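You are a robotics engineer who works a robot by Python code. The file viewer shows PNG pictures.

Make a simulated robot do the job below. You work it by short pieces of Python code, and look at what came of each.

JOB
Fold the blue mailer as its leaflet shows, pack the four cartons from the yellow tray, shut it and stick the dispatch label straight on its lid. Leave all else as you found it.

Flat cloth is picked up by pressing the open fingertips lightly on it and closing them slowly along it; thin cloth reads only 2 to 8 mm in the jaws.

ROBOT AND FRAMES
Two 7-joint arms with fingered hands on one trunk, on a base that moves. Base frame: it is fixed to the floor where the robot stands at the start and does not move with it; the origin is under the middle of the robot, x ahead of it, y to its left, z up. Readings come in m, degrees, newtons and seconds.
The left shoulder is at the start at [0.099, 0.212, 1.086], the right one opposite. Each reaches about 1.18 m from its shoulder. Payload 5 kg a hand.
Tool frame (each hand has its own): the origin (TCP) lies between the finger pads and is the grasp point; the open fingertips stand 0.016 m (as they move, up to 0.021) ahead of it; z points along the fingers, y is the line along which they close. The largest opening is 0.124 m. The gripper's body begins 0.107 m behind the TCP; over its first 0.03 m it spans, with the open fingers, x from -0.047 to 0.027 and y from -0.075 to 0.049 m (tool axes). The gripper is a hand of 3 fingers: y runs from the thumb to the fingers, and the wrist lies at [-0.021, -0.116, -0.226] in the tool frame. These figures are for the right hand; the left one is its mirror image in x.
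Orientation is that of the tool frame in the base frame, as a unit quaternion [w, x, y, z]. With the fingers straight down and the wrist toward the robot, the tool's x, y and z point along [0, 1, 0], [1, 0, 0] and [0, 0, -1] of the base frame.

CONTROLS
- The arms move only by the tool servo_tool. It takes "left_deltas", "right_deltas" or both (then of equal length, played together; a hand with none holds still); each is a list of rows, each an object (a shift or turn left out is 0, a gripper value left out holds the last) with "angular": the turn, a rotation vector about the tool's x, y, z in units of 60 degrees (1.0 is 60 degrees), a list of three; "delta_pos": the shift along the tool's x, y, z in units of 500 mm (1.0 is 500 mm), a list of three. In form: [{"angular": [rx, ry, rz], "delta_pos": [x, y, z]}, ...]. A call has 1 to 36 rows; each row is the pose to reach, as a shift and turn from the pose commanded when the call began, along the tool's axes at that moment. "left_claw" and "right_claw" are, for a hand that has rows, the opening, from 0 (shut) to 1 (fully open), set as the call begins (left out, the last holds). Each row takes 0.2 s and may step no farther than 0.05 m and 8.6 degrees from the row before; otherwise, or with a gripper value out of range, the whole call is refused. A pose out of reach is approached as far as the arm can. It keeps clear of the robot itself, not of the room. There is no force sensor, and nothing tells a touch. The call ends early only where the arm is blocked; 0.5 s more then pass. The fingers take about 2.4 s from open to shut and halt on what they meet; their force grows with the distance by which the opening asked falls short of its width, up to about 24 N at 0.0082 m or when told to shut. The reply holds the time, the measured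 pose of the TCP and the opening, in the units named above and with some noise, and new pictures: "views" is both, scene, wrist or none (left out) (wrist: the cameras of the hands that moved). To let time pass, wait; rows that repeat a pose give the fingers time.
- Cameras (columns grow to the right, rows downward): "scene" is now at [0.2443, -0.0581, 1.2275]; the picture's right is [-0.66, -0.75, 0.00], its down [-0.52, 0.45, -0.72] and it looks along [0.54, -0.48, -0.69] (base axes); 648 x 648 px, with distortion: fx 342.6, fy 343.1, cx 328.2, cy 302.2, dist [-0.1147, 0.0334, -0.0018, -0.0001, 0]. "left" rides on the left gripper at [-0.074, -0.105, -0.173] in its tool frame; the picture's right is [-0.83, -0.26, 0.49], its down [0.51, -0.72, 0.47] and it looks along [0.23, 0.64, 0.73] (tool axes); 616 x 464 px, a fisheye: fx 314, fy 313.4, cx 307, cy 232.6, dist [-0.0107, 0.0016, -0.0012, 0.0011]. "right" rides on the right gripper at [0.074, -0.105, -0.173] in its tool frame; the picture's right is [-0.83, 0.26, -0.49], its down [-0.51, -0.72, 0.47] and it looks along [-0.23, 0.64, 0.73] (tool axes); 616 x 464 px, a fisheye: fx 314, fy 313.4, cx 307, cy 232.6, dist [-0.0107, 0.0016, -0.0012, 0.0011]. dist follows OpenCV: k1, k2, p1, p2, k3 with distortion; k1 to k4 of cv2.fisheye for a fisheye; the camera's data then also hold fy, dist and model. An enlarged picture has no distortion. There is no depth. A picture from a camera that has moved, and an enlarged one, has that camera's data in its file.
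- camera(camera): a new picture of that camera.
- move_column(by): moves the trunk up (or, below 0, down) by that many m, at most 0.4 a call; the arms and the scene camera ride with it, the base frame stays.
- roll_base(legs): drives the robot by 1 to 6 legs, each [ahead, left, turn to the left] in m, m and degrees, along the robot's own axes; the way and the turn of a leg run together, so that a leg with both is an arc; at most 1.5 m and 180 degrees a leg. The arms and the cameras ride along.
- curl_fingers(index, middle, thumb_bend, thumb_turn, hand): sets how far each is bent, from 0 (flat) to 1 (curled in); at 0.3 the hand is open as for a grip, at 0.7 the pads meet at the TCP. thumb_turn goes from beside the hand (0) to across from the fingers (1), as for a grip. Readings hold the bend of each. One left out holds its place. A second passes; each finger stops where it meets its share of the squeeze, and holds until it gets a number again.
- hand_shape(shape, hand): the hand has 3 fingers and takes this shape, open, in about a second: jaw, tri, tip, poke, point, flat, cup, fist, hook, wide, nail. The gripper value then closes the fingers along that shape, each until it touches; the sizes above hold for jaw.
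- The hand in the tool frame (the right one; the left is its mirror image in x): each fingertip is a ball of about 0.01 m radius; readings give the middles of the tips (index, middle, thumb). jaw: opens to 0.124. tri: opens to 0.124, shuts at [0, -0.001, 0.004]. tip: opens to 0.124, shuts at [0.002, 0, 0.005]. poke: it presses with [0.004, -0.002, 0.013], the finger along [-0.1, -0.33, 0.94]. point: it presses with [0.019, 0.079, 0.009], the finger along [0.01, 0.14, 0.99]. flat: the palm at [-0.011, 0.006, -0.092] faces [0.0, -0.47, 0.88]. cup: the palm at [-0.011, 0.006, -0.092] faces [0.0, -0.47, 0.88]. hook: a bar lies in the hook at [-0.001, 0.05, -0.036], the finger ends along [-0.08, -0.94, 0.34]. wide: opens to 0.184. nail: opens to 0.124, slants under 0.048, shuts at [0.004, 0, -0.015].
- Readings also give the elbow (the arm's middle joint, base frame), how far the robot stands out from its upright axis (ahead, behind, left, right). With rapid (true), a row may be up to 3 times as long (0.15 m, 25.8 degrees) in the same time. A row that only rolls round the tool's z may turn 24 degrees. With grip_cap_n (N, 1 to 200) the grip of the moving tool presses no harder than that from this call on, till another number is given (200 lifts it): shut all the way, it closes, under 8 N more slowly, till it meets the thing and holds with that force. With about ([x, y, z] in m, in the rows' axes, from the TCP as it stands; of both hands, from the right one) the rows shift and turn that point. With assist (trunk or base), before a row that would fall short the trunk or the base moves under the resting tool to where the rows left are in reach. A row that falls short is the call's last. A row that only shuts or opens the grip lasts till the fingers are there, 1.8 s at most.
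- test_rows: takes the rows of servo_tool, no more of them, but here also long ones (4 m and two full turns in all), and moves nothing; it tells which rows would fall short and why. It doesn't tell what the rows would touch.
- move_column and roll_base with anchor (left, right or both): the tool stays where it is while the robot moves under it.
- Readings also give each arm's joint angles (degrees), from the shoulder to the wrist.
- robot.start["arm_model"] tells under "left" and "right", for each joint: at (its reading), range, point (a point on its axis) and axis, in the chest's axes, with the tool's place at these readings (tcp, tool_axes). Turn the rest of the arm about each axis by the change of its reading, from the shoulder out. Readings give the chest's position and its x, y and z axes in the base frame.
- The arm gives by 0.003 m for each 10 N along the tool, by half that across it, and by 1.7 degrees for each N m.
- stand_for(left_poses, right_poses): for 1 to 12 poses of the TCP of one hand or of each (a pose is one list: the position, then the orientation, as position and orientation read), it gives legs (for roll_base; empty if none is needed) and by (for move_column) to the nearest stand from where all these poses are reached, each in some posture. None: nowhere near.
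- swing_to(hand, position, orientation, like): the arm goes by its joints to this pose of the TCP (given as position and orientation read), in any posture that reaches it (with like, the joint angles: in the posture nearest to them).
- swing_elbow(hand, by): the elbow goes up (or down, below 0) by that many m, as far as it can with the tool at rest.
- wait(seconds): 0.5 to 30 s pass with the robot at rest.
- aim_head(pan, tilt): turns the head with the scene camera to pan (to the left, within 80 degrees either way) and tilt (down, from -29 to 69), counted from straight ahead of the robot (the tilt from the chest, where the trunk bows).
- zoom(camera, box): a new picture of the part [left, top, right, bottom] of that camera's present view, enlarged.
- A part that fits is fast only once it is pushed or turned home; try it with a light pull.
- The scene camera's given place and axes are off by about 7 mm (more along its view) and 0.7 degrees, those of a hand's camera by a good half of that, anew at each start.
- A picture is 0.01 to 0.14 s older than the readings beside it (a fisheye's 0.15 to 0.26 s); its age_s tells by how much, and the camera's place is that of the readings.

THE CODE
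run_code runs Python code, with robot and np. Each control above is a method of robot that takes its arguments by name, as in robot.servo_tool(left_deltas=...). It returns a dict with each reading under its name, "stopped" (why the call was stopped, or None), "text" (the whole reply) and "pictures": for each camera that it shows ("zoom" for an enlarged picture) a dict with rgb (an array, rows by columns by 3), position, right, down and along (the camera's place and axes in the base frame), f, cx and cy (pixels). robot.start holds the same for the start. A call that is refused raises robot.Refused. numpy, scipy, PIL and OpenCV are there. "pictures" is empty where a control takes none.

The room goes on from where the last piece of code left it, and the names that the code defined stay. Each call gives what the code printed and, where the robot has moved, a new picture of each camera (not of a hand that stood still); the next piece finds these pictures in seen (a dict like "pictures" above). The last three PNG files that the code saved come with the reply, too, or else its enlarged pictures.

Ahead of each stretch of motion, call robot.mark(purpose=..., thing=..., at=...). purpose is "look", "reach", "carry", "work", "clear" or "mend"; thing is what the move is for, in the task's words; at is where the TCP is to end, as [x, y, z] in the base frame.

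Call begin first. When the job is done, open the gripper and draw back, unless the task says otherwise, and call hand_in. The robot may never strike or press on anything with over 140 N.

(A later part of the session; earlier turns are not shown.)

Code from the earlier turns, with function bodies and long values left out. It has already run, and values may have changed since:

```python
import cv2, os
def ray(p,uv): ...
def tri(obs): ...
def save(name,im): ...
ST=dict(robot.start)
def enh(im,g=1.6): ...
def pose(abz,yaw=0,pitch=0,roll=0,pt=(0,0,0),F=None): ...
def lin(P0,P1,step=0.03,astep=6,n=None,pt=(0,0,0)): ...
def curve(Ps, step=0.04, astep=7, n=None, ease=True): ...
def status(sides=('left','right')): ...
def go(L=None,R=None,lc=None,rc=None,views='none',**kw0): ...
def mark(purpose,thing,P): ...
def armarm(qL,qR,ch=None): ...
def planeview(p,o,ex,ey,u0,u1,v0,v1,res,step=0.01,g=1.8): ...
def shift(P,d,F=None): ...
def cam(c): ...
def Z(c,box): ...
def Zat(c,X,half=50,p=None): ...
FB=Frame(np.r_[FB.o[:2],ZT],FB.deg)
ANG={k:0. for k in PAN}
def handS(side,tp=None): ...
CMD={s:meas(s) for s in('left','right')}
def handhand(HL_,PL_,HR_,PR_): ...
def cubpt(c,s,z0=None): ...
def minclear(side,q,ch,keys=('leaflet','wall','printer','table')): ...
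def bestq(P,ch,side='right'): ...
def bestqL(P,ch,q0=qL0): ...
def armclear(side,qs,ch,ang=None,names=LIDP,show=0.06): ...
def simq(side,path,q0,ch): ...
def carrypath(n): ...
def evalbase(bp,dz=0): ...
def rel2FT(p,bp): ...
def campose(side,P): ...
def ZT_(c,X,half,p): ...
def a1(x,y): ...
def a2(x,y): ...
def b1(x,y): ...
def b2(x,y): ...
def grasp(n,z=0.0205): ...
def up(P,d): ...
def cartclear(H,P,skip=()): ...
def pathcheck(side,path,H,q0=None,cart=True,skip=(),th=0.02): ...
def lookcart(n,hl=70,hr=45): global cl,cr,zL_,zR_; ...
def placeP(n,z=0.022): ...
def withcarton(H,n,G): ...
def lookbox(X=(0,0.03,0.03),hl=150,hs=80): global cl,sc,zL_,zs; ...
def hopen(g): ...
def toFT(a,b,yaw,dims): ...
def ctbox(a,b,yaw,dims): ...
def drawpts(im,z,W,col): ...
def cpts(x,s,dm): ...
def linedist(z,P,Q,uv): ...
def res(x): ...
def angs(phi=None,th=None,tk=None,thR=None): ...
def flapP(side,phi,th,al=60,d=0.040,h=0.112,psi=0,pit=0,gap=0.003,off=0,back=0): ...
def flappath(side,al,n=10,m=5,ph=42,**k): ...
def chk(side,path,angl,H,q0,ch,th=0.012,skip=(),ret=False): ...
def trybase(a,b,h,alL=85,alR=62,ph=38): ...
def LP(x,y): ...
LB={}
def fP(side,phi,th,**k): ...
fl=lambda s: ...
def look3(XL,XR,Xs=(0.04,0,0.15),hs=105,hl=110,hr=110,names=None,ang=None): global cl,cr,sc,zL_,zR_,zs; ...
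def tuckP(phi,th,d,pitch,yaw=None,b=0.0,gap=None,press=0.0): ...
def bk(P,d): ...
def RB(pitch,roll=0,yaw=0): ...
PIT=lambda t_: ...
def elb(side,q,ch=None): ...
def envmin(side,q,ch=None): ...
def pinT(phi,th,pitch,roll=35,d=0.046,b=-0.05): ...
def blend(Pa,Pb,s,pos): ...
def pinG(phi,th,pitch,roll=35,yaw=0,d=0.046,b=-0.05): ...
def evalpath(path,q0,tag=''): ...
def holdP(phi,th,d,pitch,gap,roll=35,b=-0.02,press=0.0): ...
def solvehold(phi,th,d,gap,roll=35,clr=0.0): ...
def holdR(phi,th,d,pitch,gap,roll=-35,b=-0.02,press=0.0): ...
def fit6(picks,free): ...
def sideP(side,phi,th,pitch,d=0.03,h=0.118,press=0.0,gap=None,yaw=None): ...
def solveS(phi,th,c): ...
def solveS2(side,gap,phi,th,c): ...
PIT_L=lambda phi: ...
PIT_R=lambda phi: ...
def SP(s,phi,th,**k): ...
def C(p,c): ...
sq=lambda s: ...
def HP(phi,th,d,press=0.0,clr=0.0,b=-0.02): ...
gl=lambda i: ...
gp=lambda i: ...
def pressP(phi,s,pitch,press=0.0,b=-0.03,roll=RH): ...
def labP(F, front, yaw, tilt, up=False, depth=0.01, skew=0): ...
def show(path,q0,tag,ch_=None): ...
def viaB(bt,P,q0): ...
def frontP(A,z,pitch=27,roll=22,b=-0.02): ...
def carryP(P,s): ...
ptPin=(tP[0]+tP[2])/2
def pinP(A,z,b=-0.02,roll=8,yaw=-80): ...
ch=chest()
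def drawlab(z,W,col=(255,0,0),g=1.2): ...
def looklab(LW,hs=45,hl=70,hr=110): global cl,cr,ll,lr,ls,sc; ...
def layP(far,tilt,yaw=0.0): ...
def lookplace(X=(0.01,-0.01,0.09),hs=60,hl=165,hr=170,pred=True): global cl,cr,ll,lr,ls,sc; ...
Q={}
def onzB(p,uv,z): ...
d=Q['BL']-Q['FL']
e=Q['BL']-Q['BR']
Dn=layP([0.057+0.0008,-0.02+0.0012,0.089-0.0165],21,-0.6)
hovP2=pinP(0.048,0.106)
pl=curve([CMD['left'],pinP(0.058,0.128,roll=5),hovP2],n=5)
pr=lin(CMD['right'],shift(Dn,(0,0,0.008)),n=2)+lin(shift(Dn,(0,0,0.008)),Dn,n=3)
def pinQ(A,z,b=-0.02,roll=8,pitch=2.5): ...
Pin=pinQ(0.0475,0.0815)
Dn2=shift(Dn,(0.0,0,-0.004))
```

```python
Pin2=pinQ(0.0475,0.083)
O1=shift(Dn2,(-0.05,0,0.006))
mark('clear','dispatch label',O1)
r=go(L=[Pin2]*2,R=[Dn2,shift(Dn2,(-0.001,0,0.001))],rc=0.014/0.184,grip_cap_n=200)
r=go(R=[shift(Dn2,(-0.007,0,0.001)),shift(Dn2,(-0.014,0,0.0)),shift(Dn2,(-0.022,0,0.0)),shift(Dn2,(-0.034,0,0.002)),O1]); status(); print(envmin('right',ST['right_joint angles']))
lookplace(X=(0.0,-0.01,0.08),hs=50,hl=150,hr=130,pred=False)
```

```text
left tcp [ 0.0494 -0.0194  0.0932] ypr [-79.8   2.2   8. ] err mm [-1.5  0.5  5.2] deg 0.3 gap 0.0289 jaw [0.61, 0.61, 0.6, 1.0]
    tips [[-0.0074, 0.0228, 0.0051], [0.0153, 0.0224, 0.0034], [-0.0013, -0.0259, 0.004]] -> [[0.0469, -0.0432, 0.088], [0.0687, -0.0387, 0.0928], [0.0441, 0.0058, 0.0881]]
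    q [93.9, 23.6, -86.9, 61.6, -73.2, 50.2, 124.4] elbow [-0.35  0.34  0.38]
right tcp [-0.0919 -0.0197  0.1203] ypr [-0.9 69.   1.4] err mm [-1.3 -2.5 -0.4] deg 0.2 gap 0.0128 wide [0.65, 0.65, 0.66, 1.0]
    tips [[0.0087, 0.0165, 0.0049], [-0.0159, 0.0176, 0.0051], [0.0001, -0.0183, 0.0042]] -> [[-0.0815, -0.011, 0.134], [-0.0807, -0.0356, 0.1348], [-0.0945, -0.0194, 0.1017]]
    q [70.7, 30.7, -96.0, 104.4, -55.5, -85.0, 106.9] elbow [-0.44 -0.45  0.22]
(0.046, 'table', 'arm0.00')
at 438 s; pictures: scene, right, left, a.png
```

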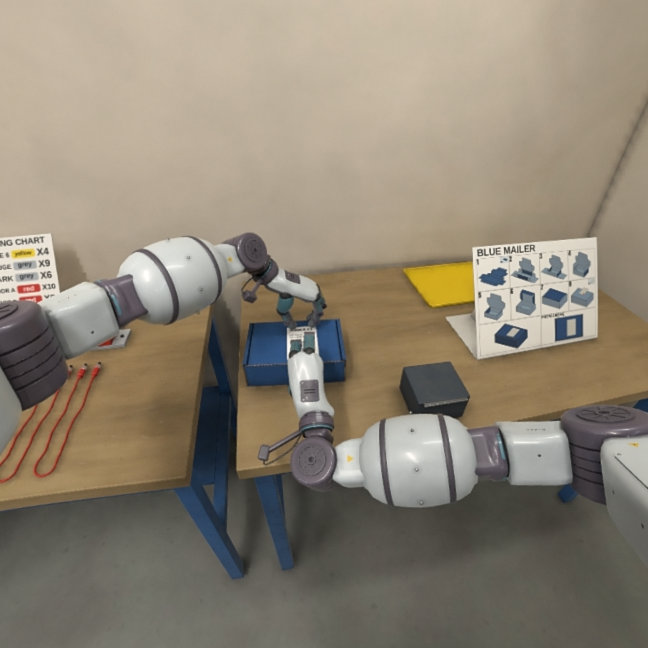

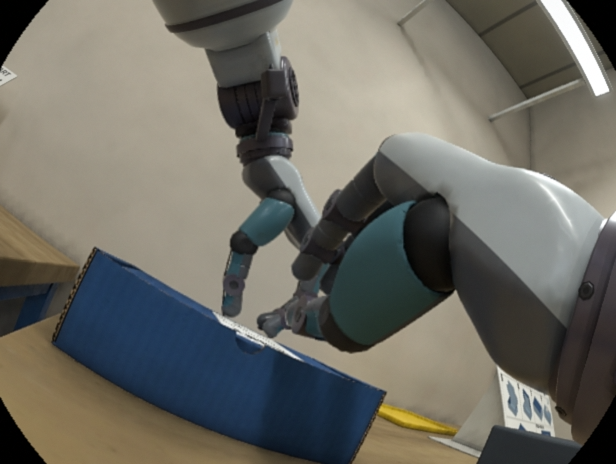

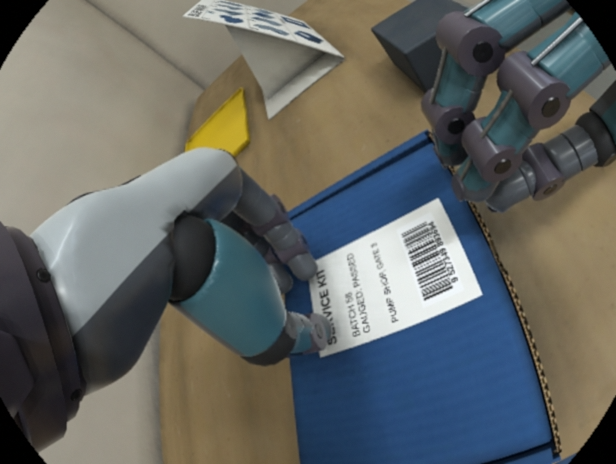

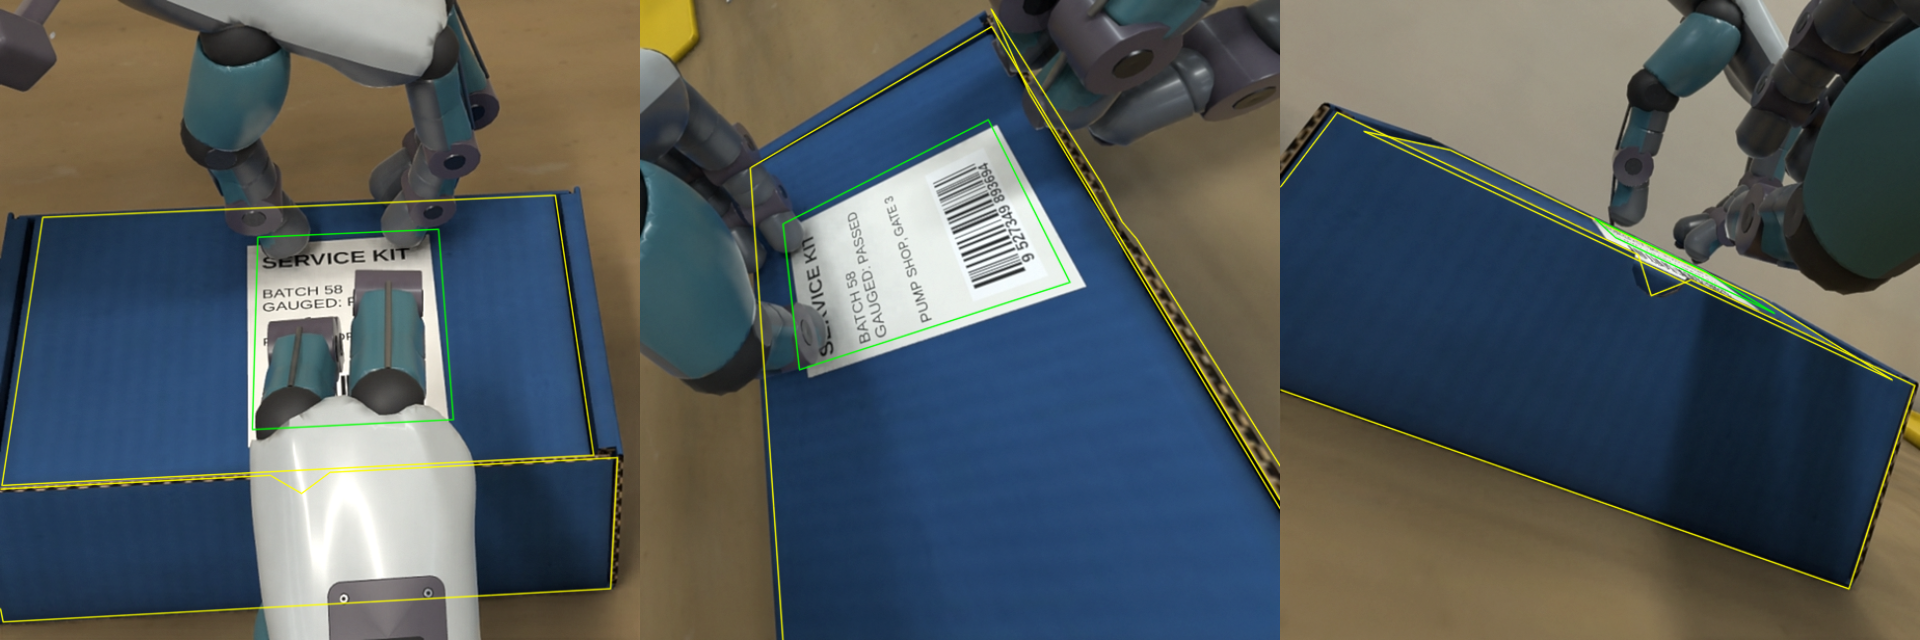

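```python
Rb=layP([-0.10,-0.09,0.17],35,8)
pr=curve([CMD['right'],shift(CMD['right'],(-0.04,-0.005,0.03)),Rb],step=0.035)
q=show(pr,ST['right_joint angles'],'back')
def press_at(A,z): return [pinQ(A,0.097,b=-0.018,roll=4),pinQ(A,0.088,b=-0.018,roll=4),pinQ(A,z,b=-0.018,roll=4),pinQ(A,z,b=-0.018,roll=4),pinQ(A,z,b=-0.018,roll=4)]
pl=[pinQ(0.047,0.081),pinQ(0.047,0.081),pinQ(0.046,0.096)]+press_at(0.016,0.0805)+[pinQ(0.014,0.095,b=-0.018,roll=4)]+press_at(-0.017,0.080)+[pinQ(-0.019,0.095,b=-0.018,roll=4)]+press_at(-0.050,0.0795)
qL=chk('left',pl,ANG,handS('left'),ST['left_joint angles'],ch,th=0.003)
n_=max(len(pl),len(pr)); print(min(handhand(handS('left'),pl[min(i,len(pl)-1)],handS('right'),pr[min(i,len(pr)-1)]) for i in range(n_))); armarm(qL,q,ch); print(FB.l(Rb[0]))
```

```text
back 6 ik 0.0 qend [ 79.  52. -92. 135. -33. -77.  96.] q6 -88.0 -77.0 q4max 135.0 dq 7.0 elbow [-0.6  -0.41  0.33] (0.07, 'table', 'arm0.00') 0
left 20 rows ik 0.0002 q0 [ 93.  24. -87.  62. -73.  50. 124.] qend [ 94.  33. -90.  81. -77.  47. 137.] |q6| 47.0 52.0 |q5| 77.0 |q7| 138.0 dq 7.0 
     {'back': (0.0025, 'midT', 0), 'lid': (-0.0068, 'thbT', 17)}
(0.096, 'cam', 'idx1')
arm-arm (np.float64(0.12), 'cam', 'back', 0)
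[-0.1836 -0.1011  0.2386]
at 438 s; pictures: none, as the robot has not moved
```

```python
mark('work','dispatch label',pl[-1])
r=go(L=pl,R=pr,rc=0.06/0.184); status()
lookplace(X=(0.0,-0.01,0.08),hs=50,hl=170,hr=110,pred=False)
```

```text
left tcp [-0.0471 -0.0171  0.0898] ypr [-80.    2.4   4.1] err mm [-0.8  0.8  5.5] deg 0.2 gap 0.0286 jaw [0.61, 0.61, 0.61, 1.0]
    tips [[-0.0074, 0.0228, 0.0051], [0.0153, 0.0224, 0.0034], [-0.0006, -0.0249, 0.0032]] -> [[-0.05, -0.041, 0.0851], [-0.028, -0.0365, 0.0884], [-0.0518, 0.0072, 0.0855]]
    q [93.9, 32.4, -89.9, 80.7, -77.5, 47.2, 137.0] elbow [-0.38  0.41  0.38]
right tcp [-0.1848 -0.1029  0.2384] ypr [ 7.7 54.9  1.2] err mm [-1.2 -1.8 -0.2] deg 0.2 gap 0.057 wide [0.51, 0.51, 0.52, 1.0]
    tips [[0.0083, 0.0383, 0.0055], [-0.0163, 0.0382, 0.0053], [0.0003, -0.0407, 0.0045]] -> [[-0.1598, -0.091, 0.2667], [-0.1563, -0.1153, 0.2664], [-0.2044, -0.1051, 0.2025]]
    q [79.1, 52.1, -92.3, 134.9, -32.8, -76.4, 96.2] elbow [-0.5  -0.6   0.33]
at 443 s; pictures: scene, right, left, a.png
```

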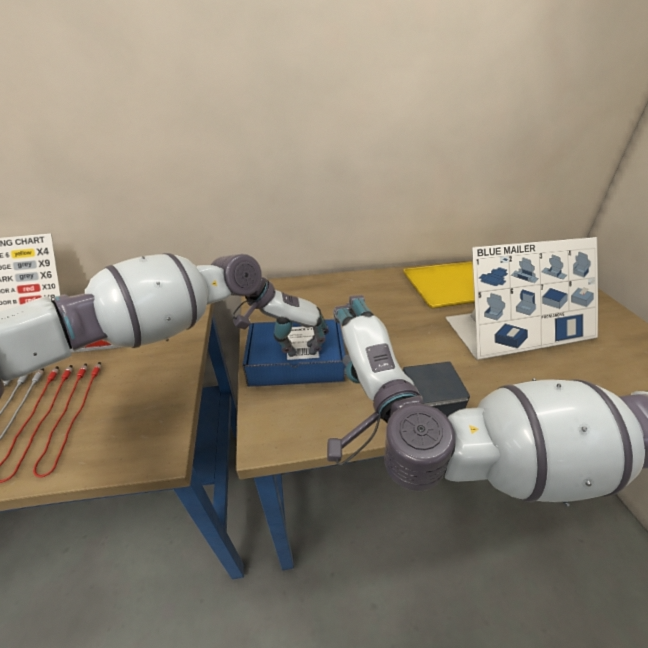

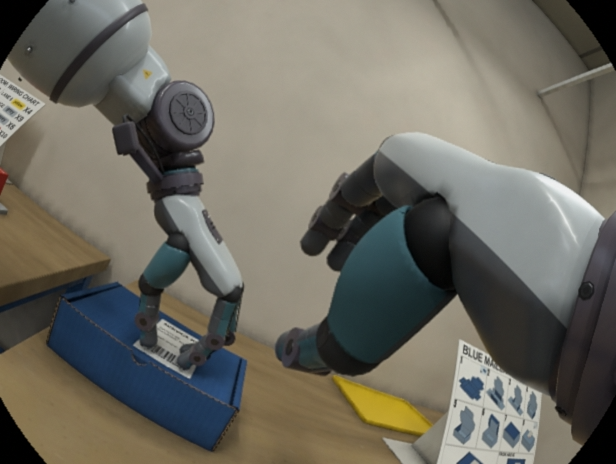

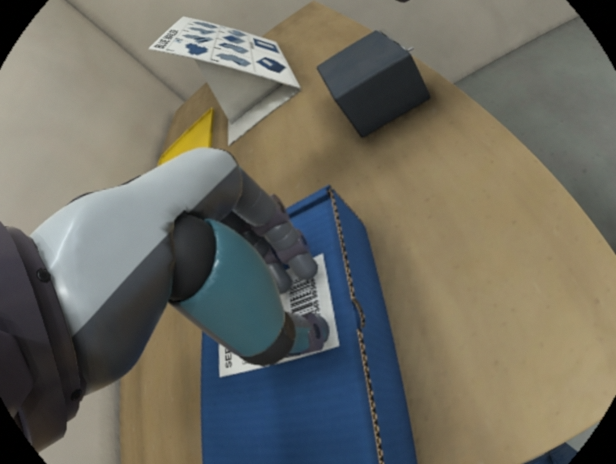

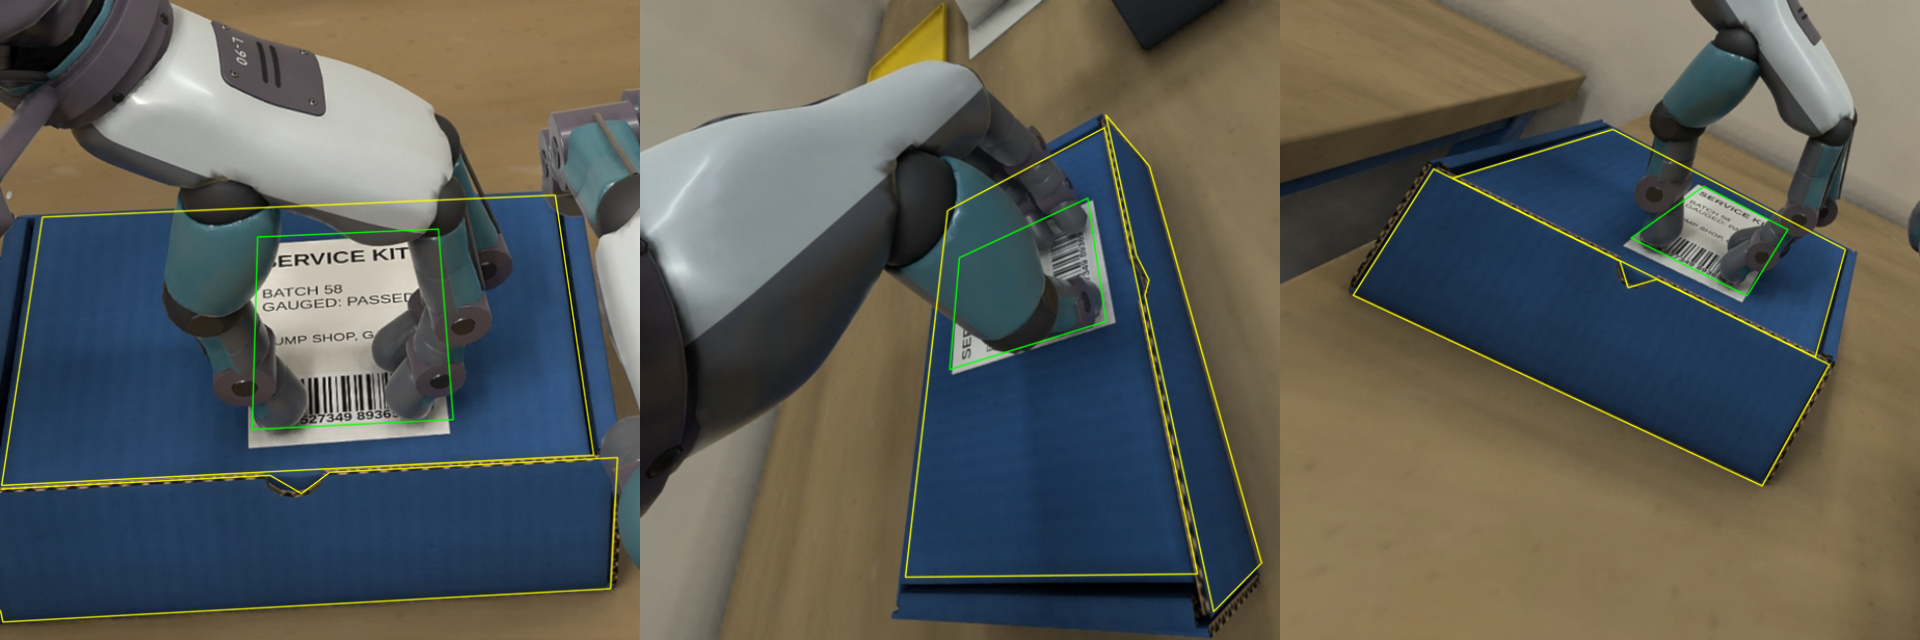

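```python
sc=cam('scene'); zb4=Zat('scene',(0.0,-0.0,0.075),56,sc); box4=None
pl=[pinQ(-0.050,0.0825,b=-0.018,roll=4),pinQ(-0.046,0.0825,b=-0.019,roll=4),pinQ(-0.042,0.0825,b=-0.020,roll=4),pinQ(-0.039,0.0825,b=-0.0205,roll=4),pinQ(-0.039,0.0825,b=-0.0205,roll=4)]
r=go(L=pl); status(('left',))
Lb=pose([-0.03,0.10,0.23],-84,8,0)
pu=curve([CMD['left'],shift(CMD['left'],(0,0.004,0.04)),Lb],step=0.035)
mark('clear','blue mailer',Lb)
r=go(L=pu,lc=0.08/0.124); status(('left',))
sc=cam('scene'); za4=Zat('scene',(0.0,-0.0,0.075),56,sc)
save('a.png',np.hstack([enh(zb4['rgb'],1.3),enh(za4['rgb'],1.3)]))
```

```text
left tcp [-0.0368 -0.0199  0.0901] ypr [-80.    2.4   3.8] err mm [-1.5  0.5  2.8] deg 0.2 gap 0.0288 jaw [0.61, 0.61, 0.6, 1.0]
    tips [[-0.0074, 0.0228, 0.0051], [0.0153, 0.0224, 0.0034], [-0.001, -0.0251, 0.003]] -> [[-0.0397, -0.0438, 0.0855], [-0.0176, -0.0394, 0.0887], [-0.0419, 0.0045, 0.086]]
    q [93.8, 31.4, -89.4, 78.6, -76.6, 47.9, 135.7] elbow [-0.37  0.4   0.38]
left tcp [-0.0304  0.1004  0.2313] ypr [-84.1   8.3   0.1] err mm [-0.4  0.4  1.3] deg 0.3 gap 0.0785 jaw [0.44, 0.44, 0.46, 1.0]
    tips [[-0.0085, 0.05, 0.0049], [0.0168, 0.0493, 0.0048], [-0.0001, -0.0506, 0.0028]] -> [[-0.0337, 0.0496, 0.2337], [-0.0086, 0.0529, 0.2337], [-0.0357, 0.1497, 0.2212]]
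    q [98.2, 40.9, -80.5, 76.4, -60.4, 64.2, 122.2] elbow [-0.41  0.47  0.43]
at 446 s; pictures: scene, left, a.png
```

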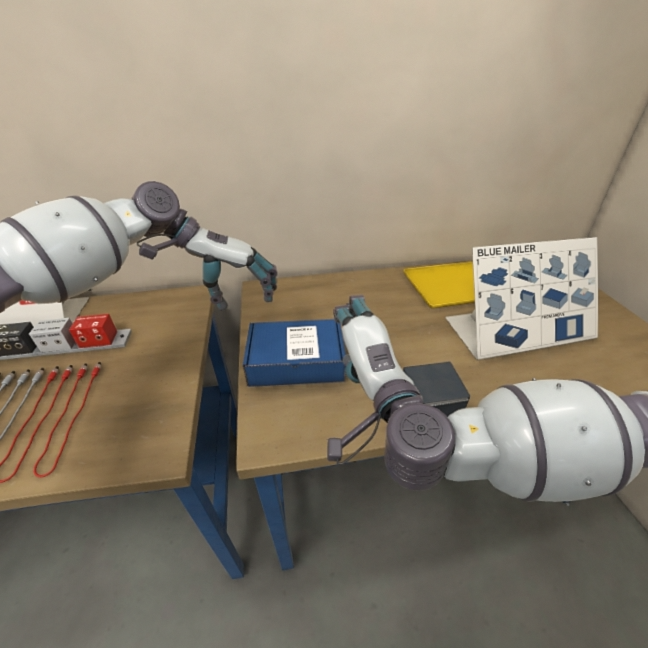

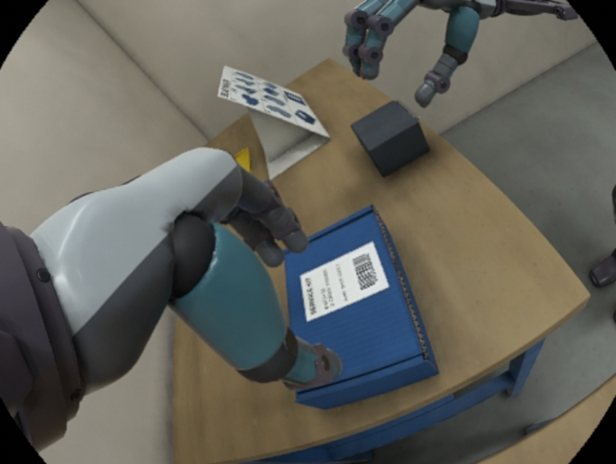

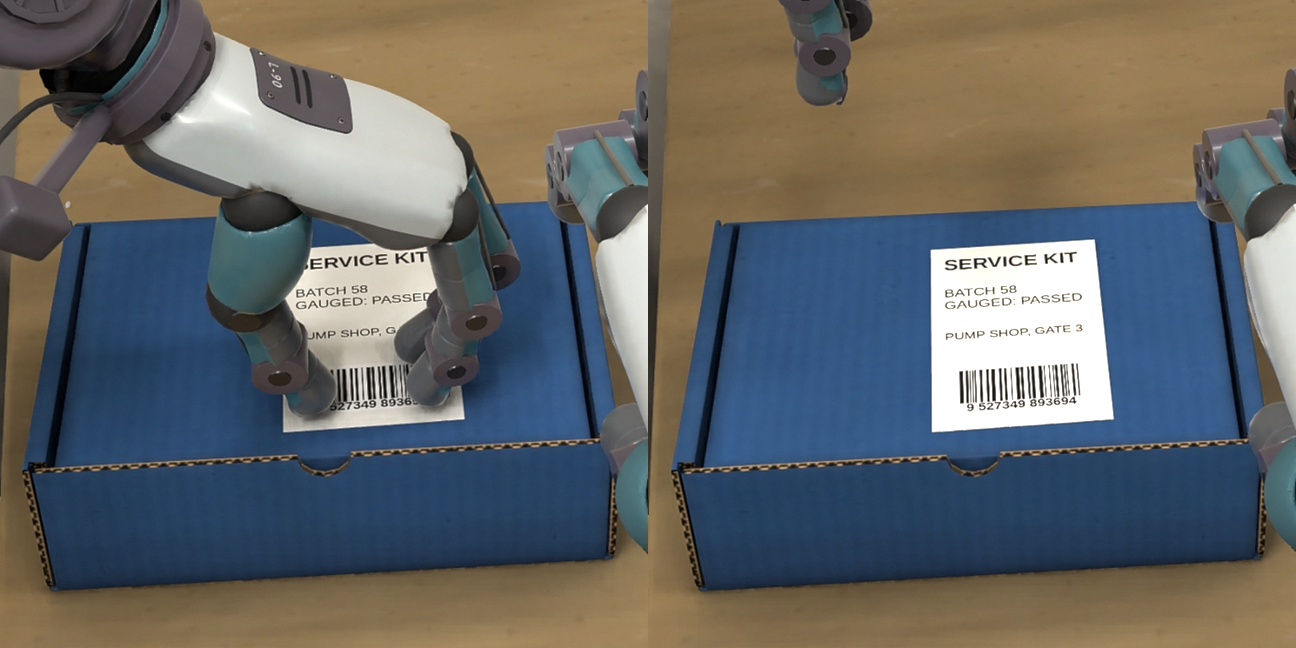

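```python
cl=cam('left'); cr=cam('right'); sc=cam('scene')
zl=Zat('left',(0,0,0.075),115,cl); zs=Zat('scene',(0,0,0.075),58,sc)
o=FB.w([0,0,0.0752]); ex=FB.R@np.array([0,-1,0.]); ey=FB.R@np.array([-1,0,0.])
ims=[planeview(z,o,ex,ey,-0.135,0.135,-0.095,0.095,0.0003,step=0.02,g=1.2) for z in(zs,zl)]
save('a.png',np.hstack(ims))
for im in ims:
    g=im.min(axis=2); m=(g>150).astype(np.uint8); m[:30]=0; m[:,:40]=0
    m=cv2.morphologyEx(m,cv2.MORPH_CLOSE,np.ones((15,15),np.uint8)); cs,_=cv2.findContours(m,cv2.RETR_EXTERNAL,cv2.CHAIN_APPROX_NONE); c=max(cs,key=cv2.contourArea); (cx_,cy_),(w_,h_),a_=cv2.minAreaRect(c)
    print('centre right %.4f front %.4f size %.4f %.4f angle %.2f'%(-0.135+cx_*0.0003,-0.095+cy_*0.0003,w_*0.0003,h_*0.0003,a_))
zr=Zat('right',(0,0,0.05),125,cr)
save('b.png',np.hstack([enh(zl['rgb'],1.4),enh(zr['rgb'],1.5)]))
zt=Z('scene',[390,225,610,445]); im=drawlab(zt,[LB['prFL'],LB['prBL'],LB['barL'],LB['barR']]); zp=ZT_('left',(-0.05,-0.35,0.05),120,cl)
save('c.png',np.hstack([im[:616],drawlab(zp,[LB['prFL'],LB['prBL'],LB['prFLb']])]))
```

```text
centre right 0.0173 front 0.0051 size 0.1191 0.0763 angle 88.53
centre right 0.0180 front 0.0026 size 0.1173 0.0774 angle 90.00
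at 446 s; pictures: a.png, b.png, c.png
```

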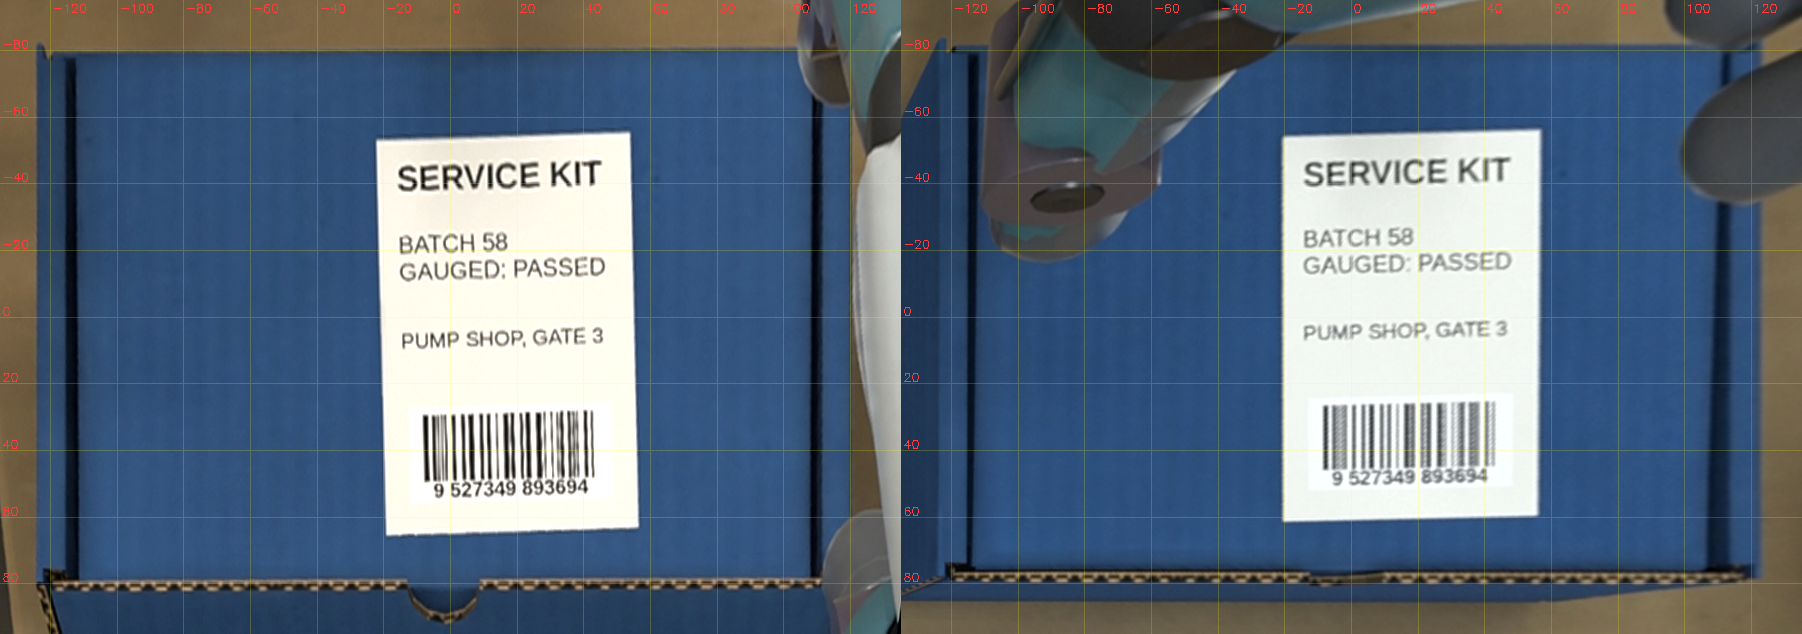

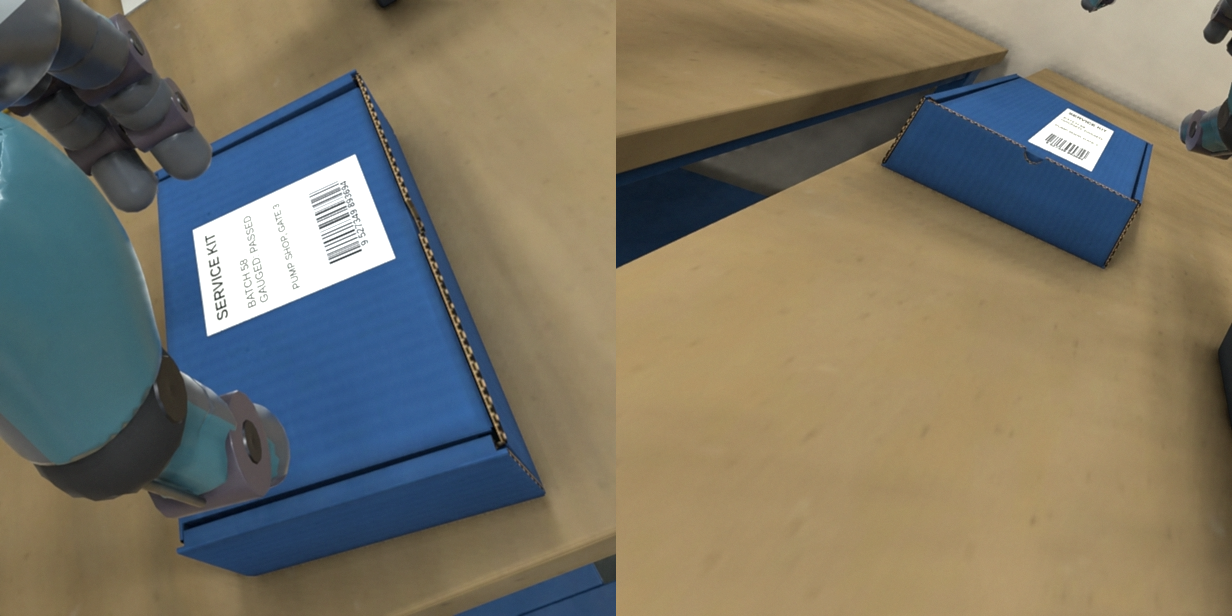

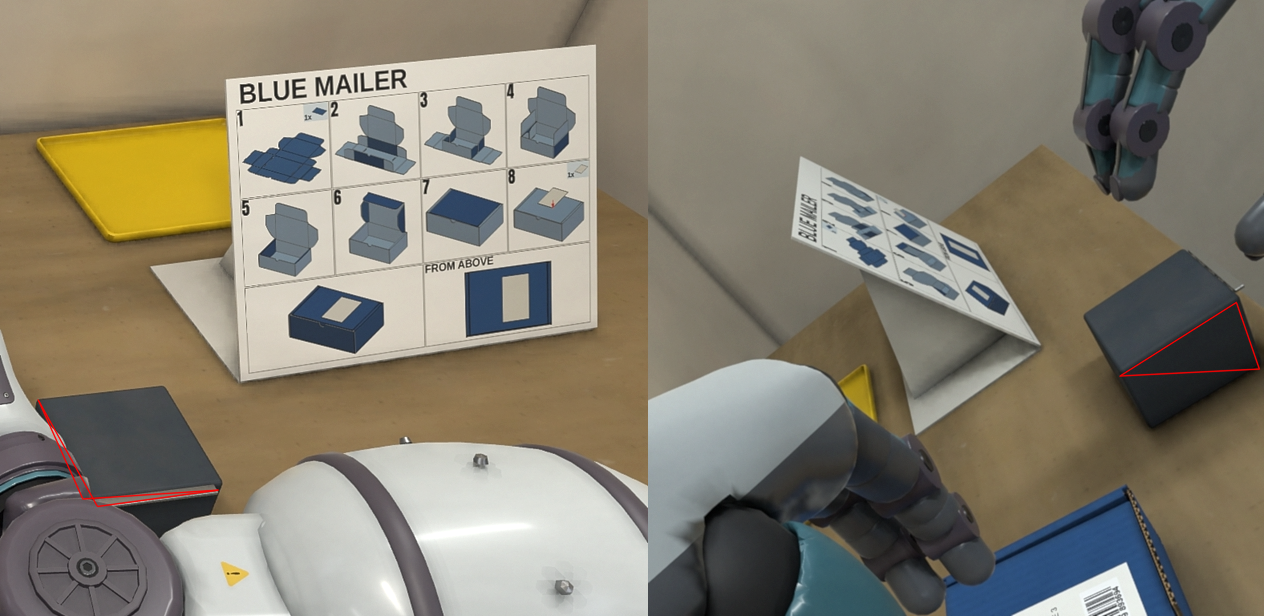

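Request:
hand_in()

```text
Handed in.
```

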